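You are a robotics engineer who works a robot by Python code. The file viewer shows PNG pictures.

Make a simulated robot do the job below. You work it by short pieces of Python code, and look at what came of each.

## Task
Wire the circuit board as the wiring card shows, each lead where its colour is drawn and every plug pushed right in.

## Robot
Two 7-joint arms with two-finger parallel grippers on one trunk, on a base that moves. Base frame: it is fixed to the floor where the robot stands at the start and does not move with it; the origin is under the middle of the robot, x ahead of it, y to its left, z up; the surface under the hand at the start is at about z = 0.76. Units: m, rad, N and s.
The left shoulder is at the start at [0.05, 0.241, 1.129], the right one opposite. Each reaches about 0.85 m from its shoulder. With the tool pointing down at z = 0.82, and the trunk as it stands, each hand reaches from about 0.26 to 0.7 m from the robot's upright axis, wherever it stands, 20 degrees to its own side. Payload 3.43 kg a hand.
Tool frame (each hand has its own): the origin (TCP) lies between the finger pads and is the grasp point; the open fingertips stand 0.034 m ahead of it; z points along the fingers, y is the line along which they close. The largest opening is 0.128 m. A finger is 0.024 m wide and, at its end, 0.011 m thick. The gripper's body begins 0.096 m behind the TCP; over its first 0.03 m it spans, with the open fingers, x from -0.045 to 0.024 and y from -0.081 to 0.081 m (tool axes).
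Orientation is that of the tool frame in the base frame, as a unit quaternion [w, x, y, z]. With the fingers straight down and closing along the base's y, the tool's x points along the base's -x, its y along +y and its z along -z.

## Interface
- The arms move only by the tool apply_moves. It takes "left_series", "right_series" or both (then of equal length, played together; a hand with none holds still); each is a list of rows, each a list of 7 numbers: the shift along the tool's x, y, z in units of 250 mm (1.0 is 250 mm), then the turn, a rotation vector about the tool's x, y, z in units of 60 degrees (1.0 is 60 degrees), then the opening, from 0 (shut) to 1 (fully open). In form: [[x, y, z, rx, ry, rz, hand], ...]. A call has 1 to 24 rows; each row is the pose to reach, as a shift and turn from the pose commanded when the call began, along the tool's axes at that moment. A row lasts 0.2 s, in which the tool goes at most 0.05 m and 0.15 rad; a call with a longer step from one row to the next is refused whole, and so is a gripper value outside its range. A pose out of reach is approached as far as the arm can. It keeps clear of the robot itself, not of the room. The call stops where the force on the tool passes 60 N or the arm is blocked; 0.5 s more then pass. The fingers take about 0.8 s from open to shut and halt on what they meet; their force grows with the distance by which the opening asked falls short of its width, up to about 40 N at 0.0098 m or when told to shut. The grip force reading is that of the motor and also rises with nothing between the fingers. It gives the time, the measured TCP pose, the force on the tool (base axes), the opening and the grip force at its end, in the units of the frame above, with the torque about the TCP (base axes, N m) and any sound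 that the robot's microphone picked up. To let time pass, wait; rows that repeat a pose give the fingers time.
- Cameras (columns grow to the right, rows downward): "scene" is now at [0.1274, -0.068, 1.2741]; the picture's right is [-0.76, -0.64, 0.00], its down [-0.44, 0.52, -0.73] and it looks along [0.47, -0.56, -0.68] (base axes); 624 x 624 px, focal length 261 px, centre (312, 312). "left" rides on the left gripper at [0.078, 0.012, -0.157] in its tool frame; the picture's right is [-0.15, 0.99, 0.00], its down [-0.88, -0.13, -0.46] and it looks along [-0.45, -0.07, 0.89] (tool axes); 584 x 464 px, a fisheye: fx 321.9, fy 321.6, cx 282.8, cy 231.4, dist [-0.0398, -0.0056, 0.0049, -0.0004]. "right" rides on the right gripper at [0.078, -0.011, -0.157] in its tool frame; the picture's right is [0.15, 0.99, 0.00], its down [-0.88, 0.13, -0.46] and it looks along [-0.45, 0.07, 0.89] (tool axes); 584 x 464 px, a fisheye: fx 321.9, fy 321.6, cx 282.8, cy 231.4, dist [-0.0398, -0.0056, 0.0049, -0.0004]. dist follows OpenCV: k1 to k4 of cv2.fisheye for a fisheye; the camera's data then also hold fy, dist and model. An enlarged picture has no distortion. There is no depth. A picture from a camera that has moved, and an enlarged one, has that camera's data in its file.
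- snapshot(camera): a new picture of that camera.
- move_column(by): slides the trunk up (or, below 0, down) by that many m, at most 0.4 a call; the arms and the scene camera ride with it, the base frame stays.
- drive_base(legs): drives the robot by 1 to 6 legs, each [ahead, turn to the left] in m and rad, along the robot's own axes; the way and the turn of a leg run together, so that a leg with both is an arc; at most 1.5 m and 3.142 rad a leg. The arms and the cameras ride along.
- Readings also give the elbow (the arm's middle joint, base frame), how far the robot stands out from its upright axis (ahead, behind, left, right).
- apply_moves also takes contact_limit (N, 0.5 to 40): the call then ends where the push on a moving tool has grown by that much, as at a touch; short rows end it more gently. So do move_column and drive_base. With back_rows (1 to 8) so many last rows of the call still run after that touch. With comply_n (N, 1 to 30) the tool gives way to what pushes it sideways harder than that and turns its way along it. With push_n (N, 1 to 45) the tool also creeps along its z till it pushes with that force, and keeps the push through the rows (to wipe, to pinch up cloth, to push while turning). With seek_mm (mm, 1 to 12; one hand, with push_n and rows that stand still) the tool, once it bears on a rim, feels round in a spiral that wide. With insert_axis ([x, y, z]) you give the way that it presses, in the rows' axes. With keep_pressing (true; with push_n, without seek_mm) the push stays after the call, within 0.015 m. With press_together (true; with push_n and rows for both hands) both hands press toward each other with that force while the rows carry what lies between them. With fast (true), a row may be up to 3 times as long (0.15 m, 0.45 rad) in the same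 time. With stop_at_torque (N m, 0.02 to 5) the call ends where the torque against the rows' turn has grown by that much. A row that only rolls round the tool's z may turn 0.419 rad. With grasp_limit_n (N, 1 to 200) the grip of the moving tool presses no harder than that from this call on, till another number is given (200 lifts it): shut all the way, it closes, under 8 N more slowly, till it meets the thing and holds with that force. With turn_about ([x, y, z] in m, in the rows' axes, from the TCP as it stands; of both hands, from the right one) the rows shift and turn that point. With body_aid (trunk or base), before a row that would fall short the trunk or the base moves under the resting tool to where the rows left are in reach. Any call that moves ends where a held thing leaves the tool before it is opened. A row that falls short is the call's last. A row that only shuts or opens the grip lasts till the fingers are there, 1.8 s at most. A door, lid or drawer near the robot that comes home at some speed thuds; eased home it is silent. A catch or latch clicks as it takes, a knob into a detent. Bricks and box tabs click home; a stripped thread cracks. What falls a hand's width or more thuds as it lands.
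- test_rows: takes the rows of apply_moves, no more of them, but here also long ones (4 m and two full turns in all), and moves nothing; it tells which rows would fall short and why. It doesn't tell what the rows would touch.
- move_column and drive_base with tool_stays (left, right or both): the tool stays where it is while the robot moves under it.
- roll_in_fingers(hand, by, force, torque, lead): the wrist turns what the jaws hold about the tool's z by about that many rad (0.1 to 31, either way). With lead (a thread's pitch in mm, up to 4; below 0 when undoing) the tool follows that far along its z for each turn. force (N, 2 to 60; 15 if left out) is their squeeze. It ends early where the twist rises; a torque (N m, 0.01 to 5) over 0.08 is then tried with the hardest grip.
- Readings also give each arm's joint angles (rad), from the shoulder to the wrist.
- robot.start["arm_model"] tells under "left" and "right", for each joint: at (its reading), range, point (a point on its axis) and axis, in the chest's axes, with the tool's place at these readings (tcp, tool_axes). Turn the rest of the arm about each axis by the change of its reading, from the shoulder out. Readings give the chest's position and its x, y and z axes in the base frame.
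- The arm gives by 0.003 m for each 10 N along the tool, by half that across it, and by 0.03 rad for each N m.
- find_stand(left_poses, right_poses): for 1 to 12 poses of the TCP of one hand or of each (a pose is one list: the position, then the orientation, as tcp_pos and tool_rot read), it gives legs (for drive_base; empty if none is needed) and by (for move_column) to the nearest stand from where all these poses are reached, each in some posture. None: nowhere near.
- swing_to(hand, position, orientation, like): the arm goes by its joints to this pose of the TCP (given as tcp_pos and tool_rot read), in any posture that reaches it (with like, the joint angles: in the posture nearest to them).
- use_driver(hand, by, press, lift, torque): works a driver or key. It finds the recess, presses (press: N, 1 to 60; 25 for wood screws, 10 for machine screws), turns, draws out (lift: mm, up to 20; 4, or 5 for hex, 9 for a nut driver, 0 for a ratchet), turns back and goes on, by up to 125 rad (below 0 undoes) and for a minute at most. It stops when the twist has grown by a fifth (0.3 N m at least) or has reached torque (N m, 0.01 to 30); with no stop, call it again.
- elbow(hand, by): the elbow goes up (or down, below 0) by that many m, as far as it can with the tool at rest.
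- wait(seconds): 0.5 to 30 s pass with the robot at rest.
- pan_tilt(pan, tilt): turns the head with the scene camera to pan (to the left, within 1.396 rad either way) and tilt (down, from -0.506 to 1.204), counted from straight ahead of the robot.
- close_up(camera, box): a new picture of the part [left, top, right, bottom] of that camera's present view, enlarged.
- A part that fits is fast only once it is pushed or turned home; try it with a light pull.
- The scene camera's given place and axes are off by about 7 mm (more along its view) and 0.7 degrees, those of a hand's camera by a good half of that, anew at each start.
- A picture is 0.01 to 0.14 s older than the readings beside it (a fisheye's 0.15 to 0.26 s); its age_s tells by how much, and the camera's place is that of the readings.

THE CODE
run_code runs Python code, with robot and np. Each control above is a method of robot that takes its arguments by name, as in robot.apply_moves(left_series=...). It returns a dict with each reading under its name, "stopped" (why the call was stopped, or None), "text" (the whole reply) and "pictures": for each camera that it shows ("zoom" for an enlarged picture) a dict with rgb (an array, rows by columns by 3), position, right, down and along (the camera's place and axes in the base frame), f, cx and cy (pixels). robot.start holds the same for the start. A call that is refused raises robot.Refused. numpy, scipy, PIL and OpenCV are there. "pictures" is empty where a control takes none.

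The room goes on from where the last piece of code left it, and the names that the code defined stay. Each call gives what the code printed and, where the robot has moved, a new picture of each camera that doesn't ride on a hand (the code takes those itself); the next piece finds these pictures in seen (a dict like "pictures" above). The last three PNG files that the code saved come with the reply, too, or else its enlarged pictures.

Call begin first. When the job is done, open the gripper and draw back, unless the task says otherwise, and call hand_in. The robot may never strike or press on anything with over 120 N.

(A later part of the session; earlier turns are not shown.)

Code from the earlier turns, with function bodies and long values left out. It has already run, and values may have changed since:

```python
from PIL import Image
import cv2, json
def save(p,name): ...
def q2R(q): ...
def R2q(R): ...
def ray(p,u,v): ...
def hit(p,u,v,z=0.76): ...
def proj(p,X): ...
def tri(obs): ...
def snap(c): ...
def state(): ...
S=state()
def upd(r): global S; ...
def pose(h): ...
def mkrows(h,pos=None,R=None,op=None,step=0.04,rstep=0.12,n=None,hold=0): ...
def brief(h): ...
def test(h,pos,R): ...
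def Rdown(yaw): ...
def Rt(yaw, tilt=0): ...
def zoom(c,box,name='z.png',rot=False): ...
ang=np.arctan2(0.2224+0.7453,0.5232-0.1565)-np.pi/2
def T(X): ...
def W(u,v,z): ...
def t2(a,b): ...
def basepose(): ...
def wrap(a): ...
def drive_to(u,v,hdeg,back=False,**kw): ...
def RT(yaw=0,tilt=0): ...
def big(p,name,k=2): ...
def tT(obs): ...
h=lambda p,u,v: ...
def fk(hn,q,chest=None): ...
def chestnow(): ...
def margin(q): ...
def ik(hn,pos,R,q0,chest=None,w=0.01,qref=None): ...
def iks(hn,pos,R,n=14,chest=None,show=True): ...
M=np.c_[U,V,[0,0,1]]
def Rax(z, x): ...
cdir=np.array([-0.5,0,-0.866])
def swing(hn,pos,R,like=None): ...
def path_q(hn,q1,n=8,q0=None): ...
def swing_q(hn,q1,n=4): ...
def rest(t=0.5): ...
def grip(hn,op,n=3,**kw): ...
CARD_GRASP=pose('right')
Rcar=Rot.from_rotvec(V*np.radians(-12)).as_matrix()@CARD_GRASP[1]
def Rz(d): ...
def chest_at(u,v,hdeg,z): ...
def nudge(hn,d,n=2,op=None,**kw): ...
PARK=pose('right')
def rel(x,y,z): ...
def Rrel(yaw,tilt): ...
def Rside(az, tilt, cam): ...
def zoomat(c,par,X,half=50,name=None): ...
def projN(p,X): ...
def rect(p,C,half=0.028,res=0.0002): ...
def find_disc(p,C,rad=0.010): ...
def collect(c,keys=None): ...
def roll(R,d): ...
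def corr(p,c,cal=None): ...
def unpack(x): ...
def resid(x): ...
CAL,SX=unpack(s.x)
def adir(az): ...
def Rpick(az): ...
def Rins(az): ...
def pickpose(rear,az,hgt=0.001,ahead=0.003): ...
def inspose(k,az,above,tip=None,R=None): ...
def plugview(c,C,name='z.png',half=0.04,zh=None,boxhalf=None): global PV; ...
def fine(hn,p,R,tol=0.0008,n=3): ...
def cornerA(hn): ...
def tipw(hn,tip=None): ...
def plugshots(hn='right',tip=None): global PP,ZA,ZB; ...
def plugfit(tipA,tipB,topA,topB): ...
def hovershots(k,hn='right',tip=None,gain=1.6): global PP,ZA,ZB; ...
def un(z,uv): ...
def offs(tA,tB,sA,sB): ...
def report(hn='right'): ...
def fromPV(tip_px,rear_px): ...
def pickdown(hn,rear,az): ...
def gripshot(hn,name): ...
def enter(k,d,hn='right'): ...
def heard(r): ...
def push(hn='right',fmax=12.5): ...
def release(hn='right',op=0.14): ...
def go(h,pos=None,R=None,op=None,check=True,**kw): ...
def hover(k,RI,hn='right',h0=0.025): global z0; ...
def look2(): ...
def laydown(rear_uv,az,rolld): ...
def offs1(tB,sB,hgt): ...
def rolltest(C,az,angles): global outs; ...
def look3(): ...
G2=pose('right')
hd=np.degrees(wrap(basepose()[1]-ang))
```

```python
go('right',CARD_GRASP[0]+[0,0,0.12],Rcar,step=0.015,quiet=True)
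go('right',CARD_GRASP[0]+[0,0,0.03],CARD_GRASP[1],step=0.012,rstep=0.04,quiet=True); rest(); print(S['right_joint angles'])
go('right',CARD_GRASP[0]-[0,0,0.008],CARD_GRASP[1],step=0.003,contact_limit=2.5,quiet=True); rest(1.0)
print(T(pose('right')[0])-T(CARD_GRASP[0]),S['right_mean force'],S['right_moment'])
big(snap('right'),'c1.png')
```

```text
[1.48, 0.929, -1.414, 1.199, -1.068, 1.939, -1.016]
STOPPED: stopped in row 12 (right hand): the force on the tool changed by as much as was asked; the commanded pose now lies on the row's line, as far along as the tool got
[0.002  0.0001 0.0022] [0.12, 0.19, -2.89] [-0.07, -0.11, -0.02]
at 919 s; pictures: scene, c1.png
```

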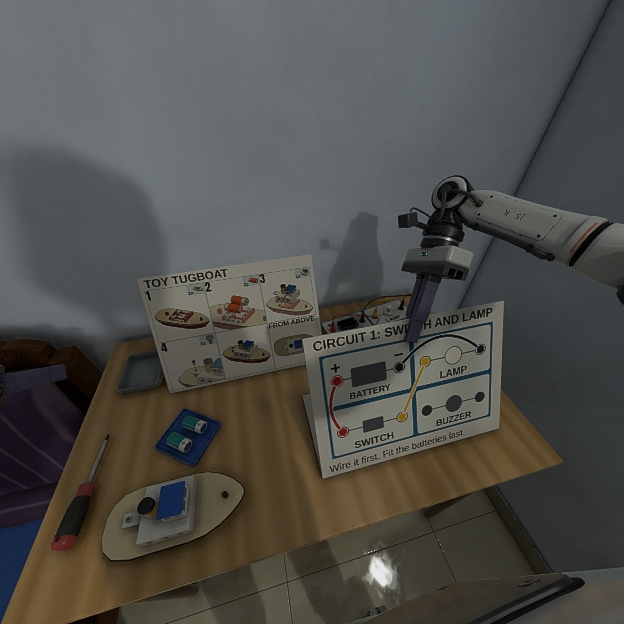

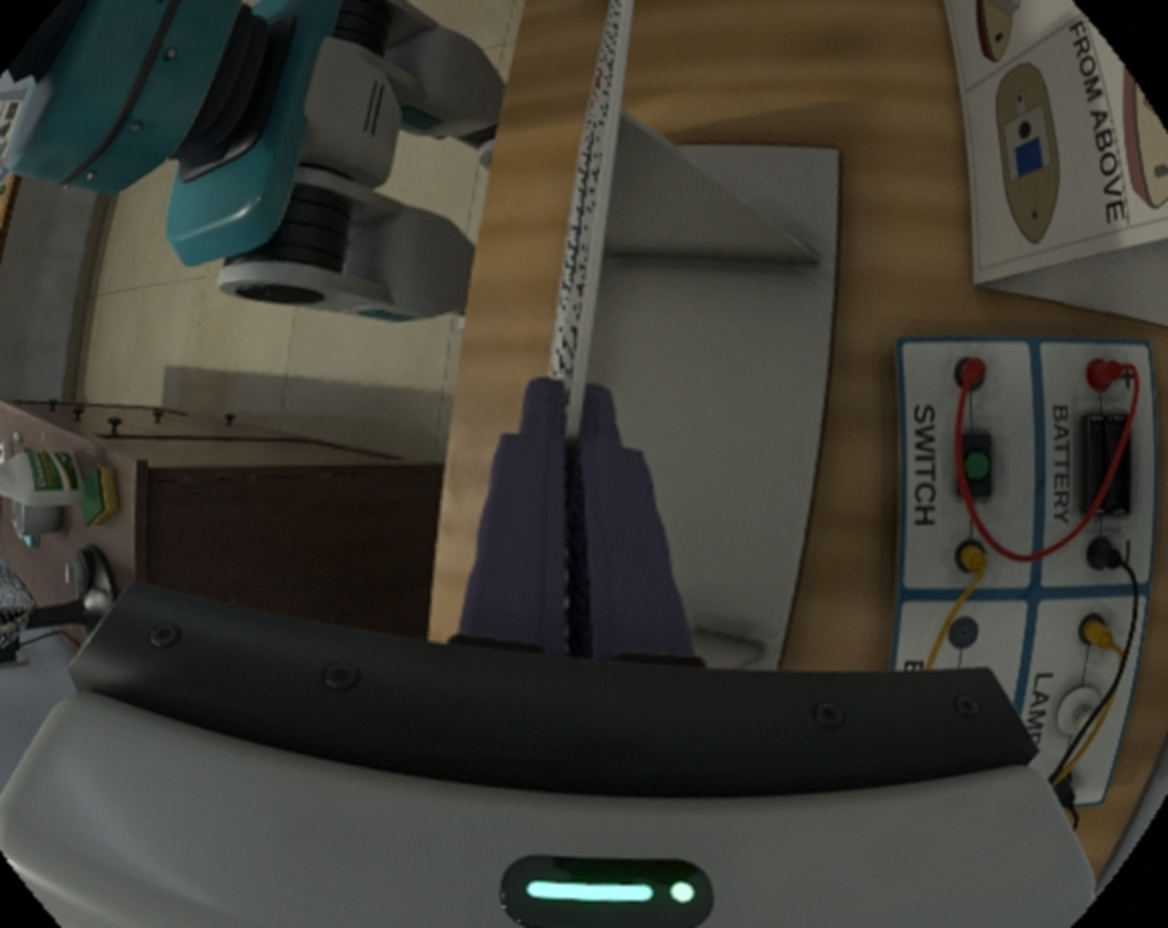

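```python
for i in range(3):
    nudge('right',[0,0,-0.001],n=1); rest(1.0); print(S['right_mean force'])
    if S['right_mean force'][2]>-0.8: break
grip('right',0.15); grip('right',0.35)
p,R=pose('right'); go('right',p-0.07*(M@cdir),step=0.015,contact_limit=3,quiet=True)
go('right',W(0.27,0.28,1.15),Rcar,step=0.02,quiet=True)
go('right',W(0.36,0.26,1.16),RT(0,8),op=1.0,step=0.025,quiet=True); rest(); print(S['right_joint angles'])
F2=snap('right'); zoomat('right',F2,W(0.45,0.245,0.81),120,'z.png')
tiles=[]
for k in ['bp','bm','ll','lr','sl','sr']:
    z=corr(zoomat('right',F2,SX[k]+[0,0,0.012],49),'right'); u,v=proj(z,SX[k]+[0,0,0.016]); u=int(np.clip(u-80,0,424)); v=int(np.clip(v-80,0,424))
    im=cv2.resize(np.clip(z['rgb'][v:v+160,u:u+160]*1.4,0,255).astype(np.uint8),(320,320)); cv2.putText(im,k,(8,24),0,0.8,(0,255,0),2); tiles.append(im)
Image.fromarray(np.vstack([np.hstack(tiles[:3]),np.hstack(tiles[3:])])).save('t.png')
```

```text
[0.14, 0.15, -2.54]
[0.29, 0.4, -2.58]
[0.1, 0.03, -1.31]
right pos [ 0.4925 -0.5591  1.0143] q [-0.317, 0.808, 0.497, 0.009] F [-0.6, -0.3, 0.6] w 0.0185 g 0.1 t 925.4
right pos [ 0.4925 -0.5591  1.0143] q [-0.317, 0.808, 0.497, 0.009] F [-0.1, -0.3, -1.0] w 0.0445 g 0.1 t 927.3
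[1.95, 0.862, -1.655, 1.299, -1.456, 1.71, -2.641]
at 937 s; pictures: scene, z.png, t.png
```

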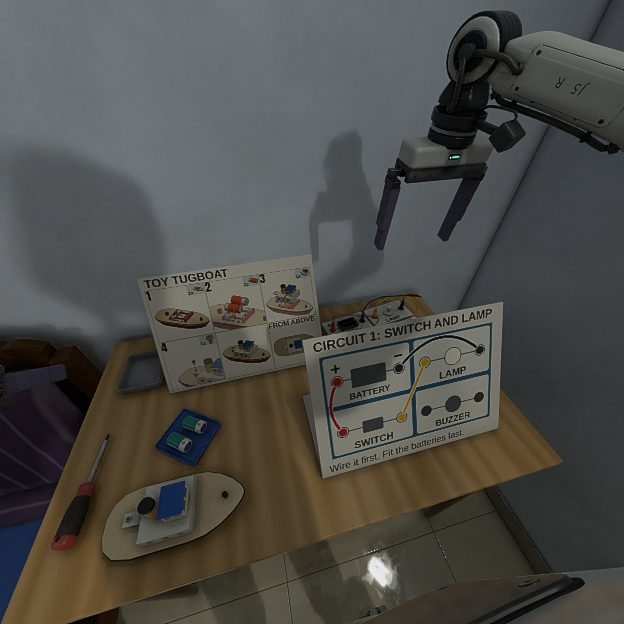

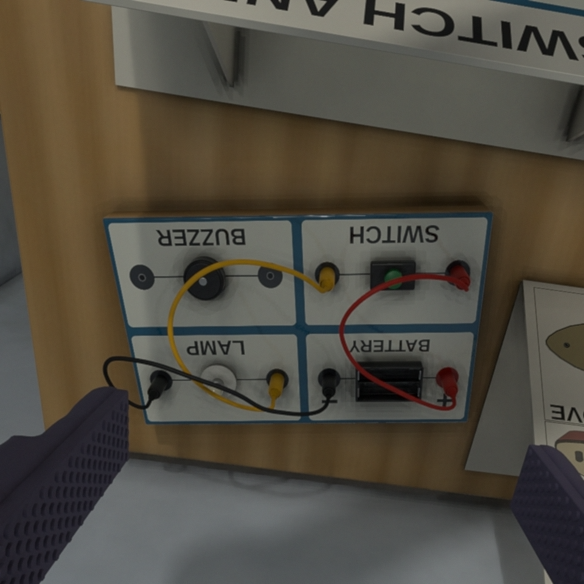

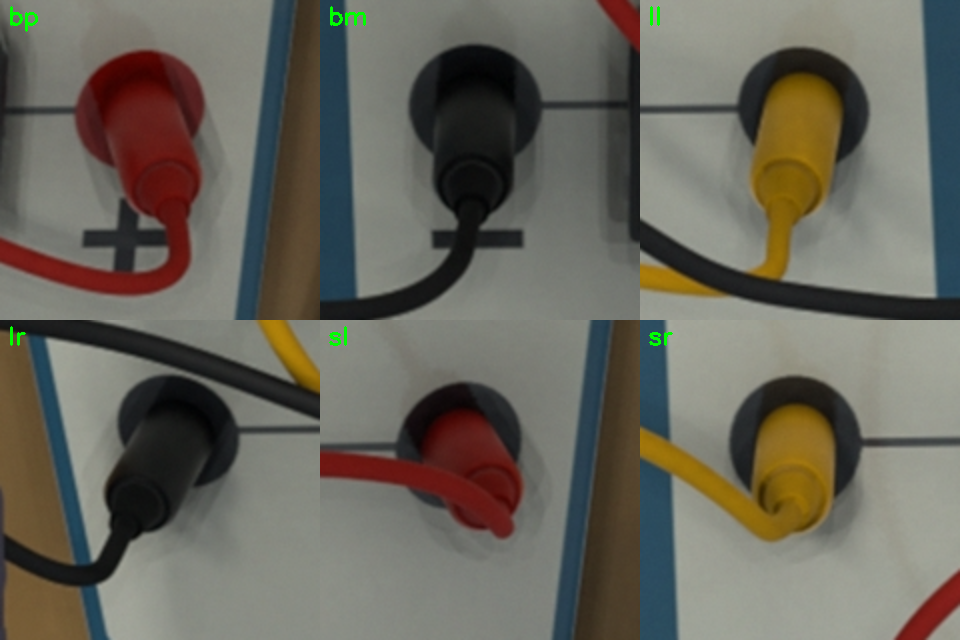

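```python
go('right',W(0.15,0.25,1.16),RT(0,8))
grip('left',1.0)
r=robot.wait(seconds=1.0)
print(r['text'])
from PIL import Image
for c in ['right','left']:
    p=robot.snapshot(camera=c)['pictures'][c]
    Image.fromarray(p['rgb']).save(f'final_{c}.png')
```

```text
right pos [ 0.3867 -0.5629  1.1613] q [0.071, 0.181, 0.981, -0.015] F [-1.1, -0.3, 0.7] w 0.1273 g 0.0 t 938.2
left pos [0.7373 0.0449 1.0412] q [0.379, 0.138, 0.913, -0.057] F [0.3, 0.0, -0.4] w 0.1282 g 0.0 t 939.8
time: 940.8
left_tcp_pos: [0.7373, 0.0449, 1.0412]
left_tool_rot: [0.379, 0.138, 0.913, -0.057]
left_ft_force: [0.2, 0.3, 0.1]
left_mean force: [-0.07, 0.01, 0.18]
left_moment: [0.0, 0.01, -0.01]
left_width: 0.1282
left_grasp_force: 0.0
left_joint angles: [0.288, 0.562, 0.072, 2.262, 0.529, -1.703, 0.3]
left_elbow: [0.4205, 0.2233, 0.988]
right_tcp_pos: [0.3863, -0.563, 1.1614]
right_tool_rot: [0.07, 0.182, 0.981, -0.013]
right_ft_force: [0.3, 0.2, -0.7]
right_mean force: [0.17, -0.08, -0.25]
right_moment: [-0.01, 0.02, 0.01]
right_width: 0.1273
right_grasp_force: 0.0
right_joint angles: [2.093, 1.393, -1.534, 2.145, -1.288, 1.883, -2.283]
right_elbow: [0.1101, -0.6729, 1.2681]
trunk travel left (down, up): [-0.404, -0.003]
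robot x, y, heading: [0.1584, -0.1203, -0.304]
stands out: [0.532, 0.28, 0.475, 0.605]
chest position: [0.1639, -0.1216, 1.2313]
chest axes: [[0.9547, -0.2976, 0.0], [0.2976, 0.9547, 0.0], [0.0, 0.0, 1.0]]
head pan, tilt: [-0.3, 0.75]
at 941 s; pictures: scene, final_right.png, final_left.png
```

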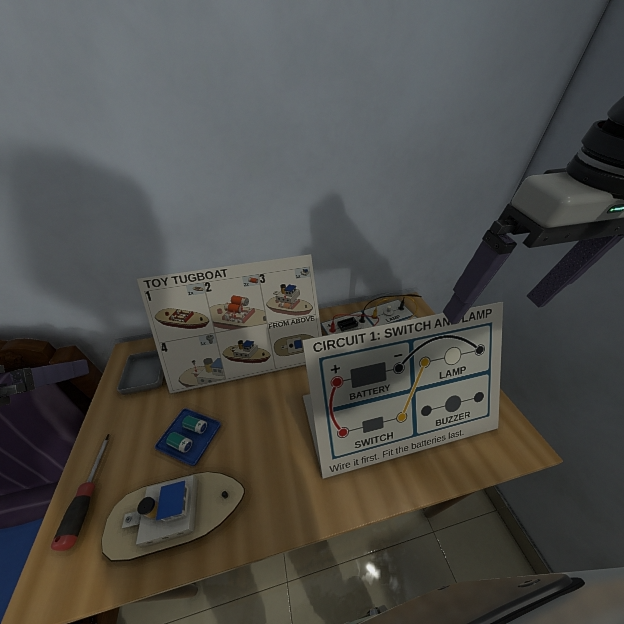

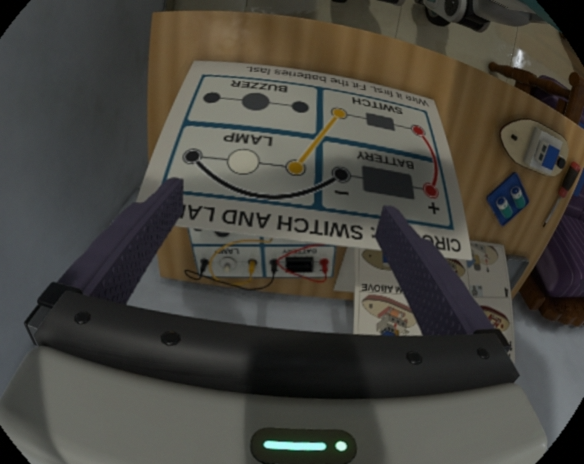

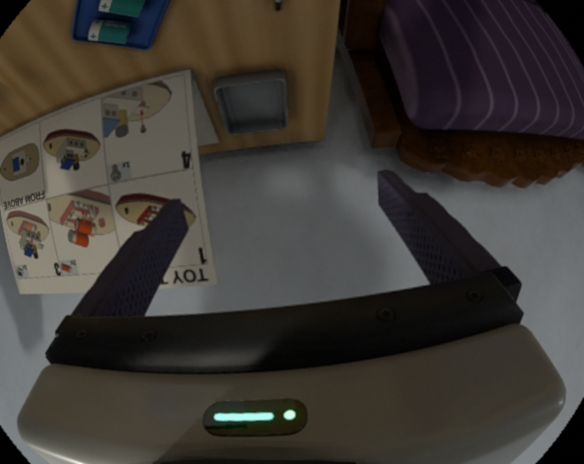

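Request:
hand_in()

```text
Handed in.
```

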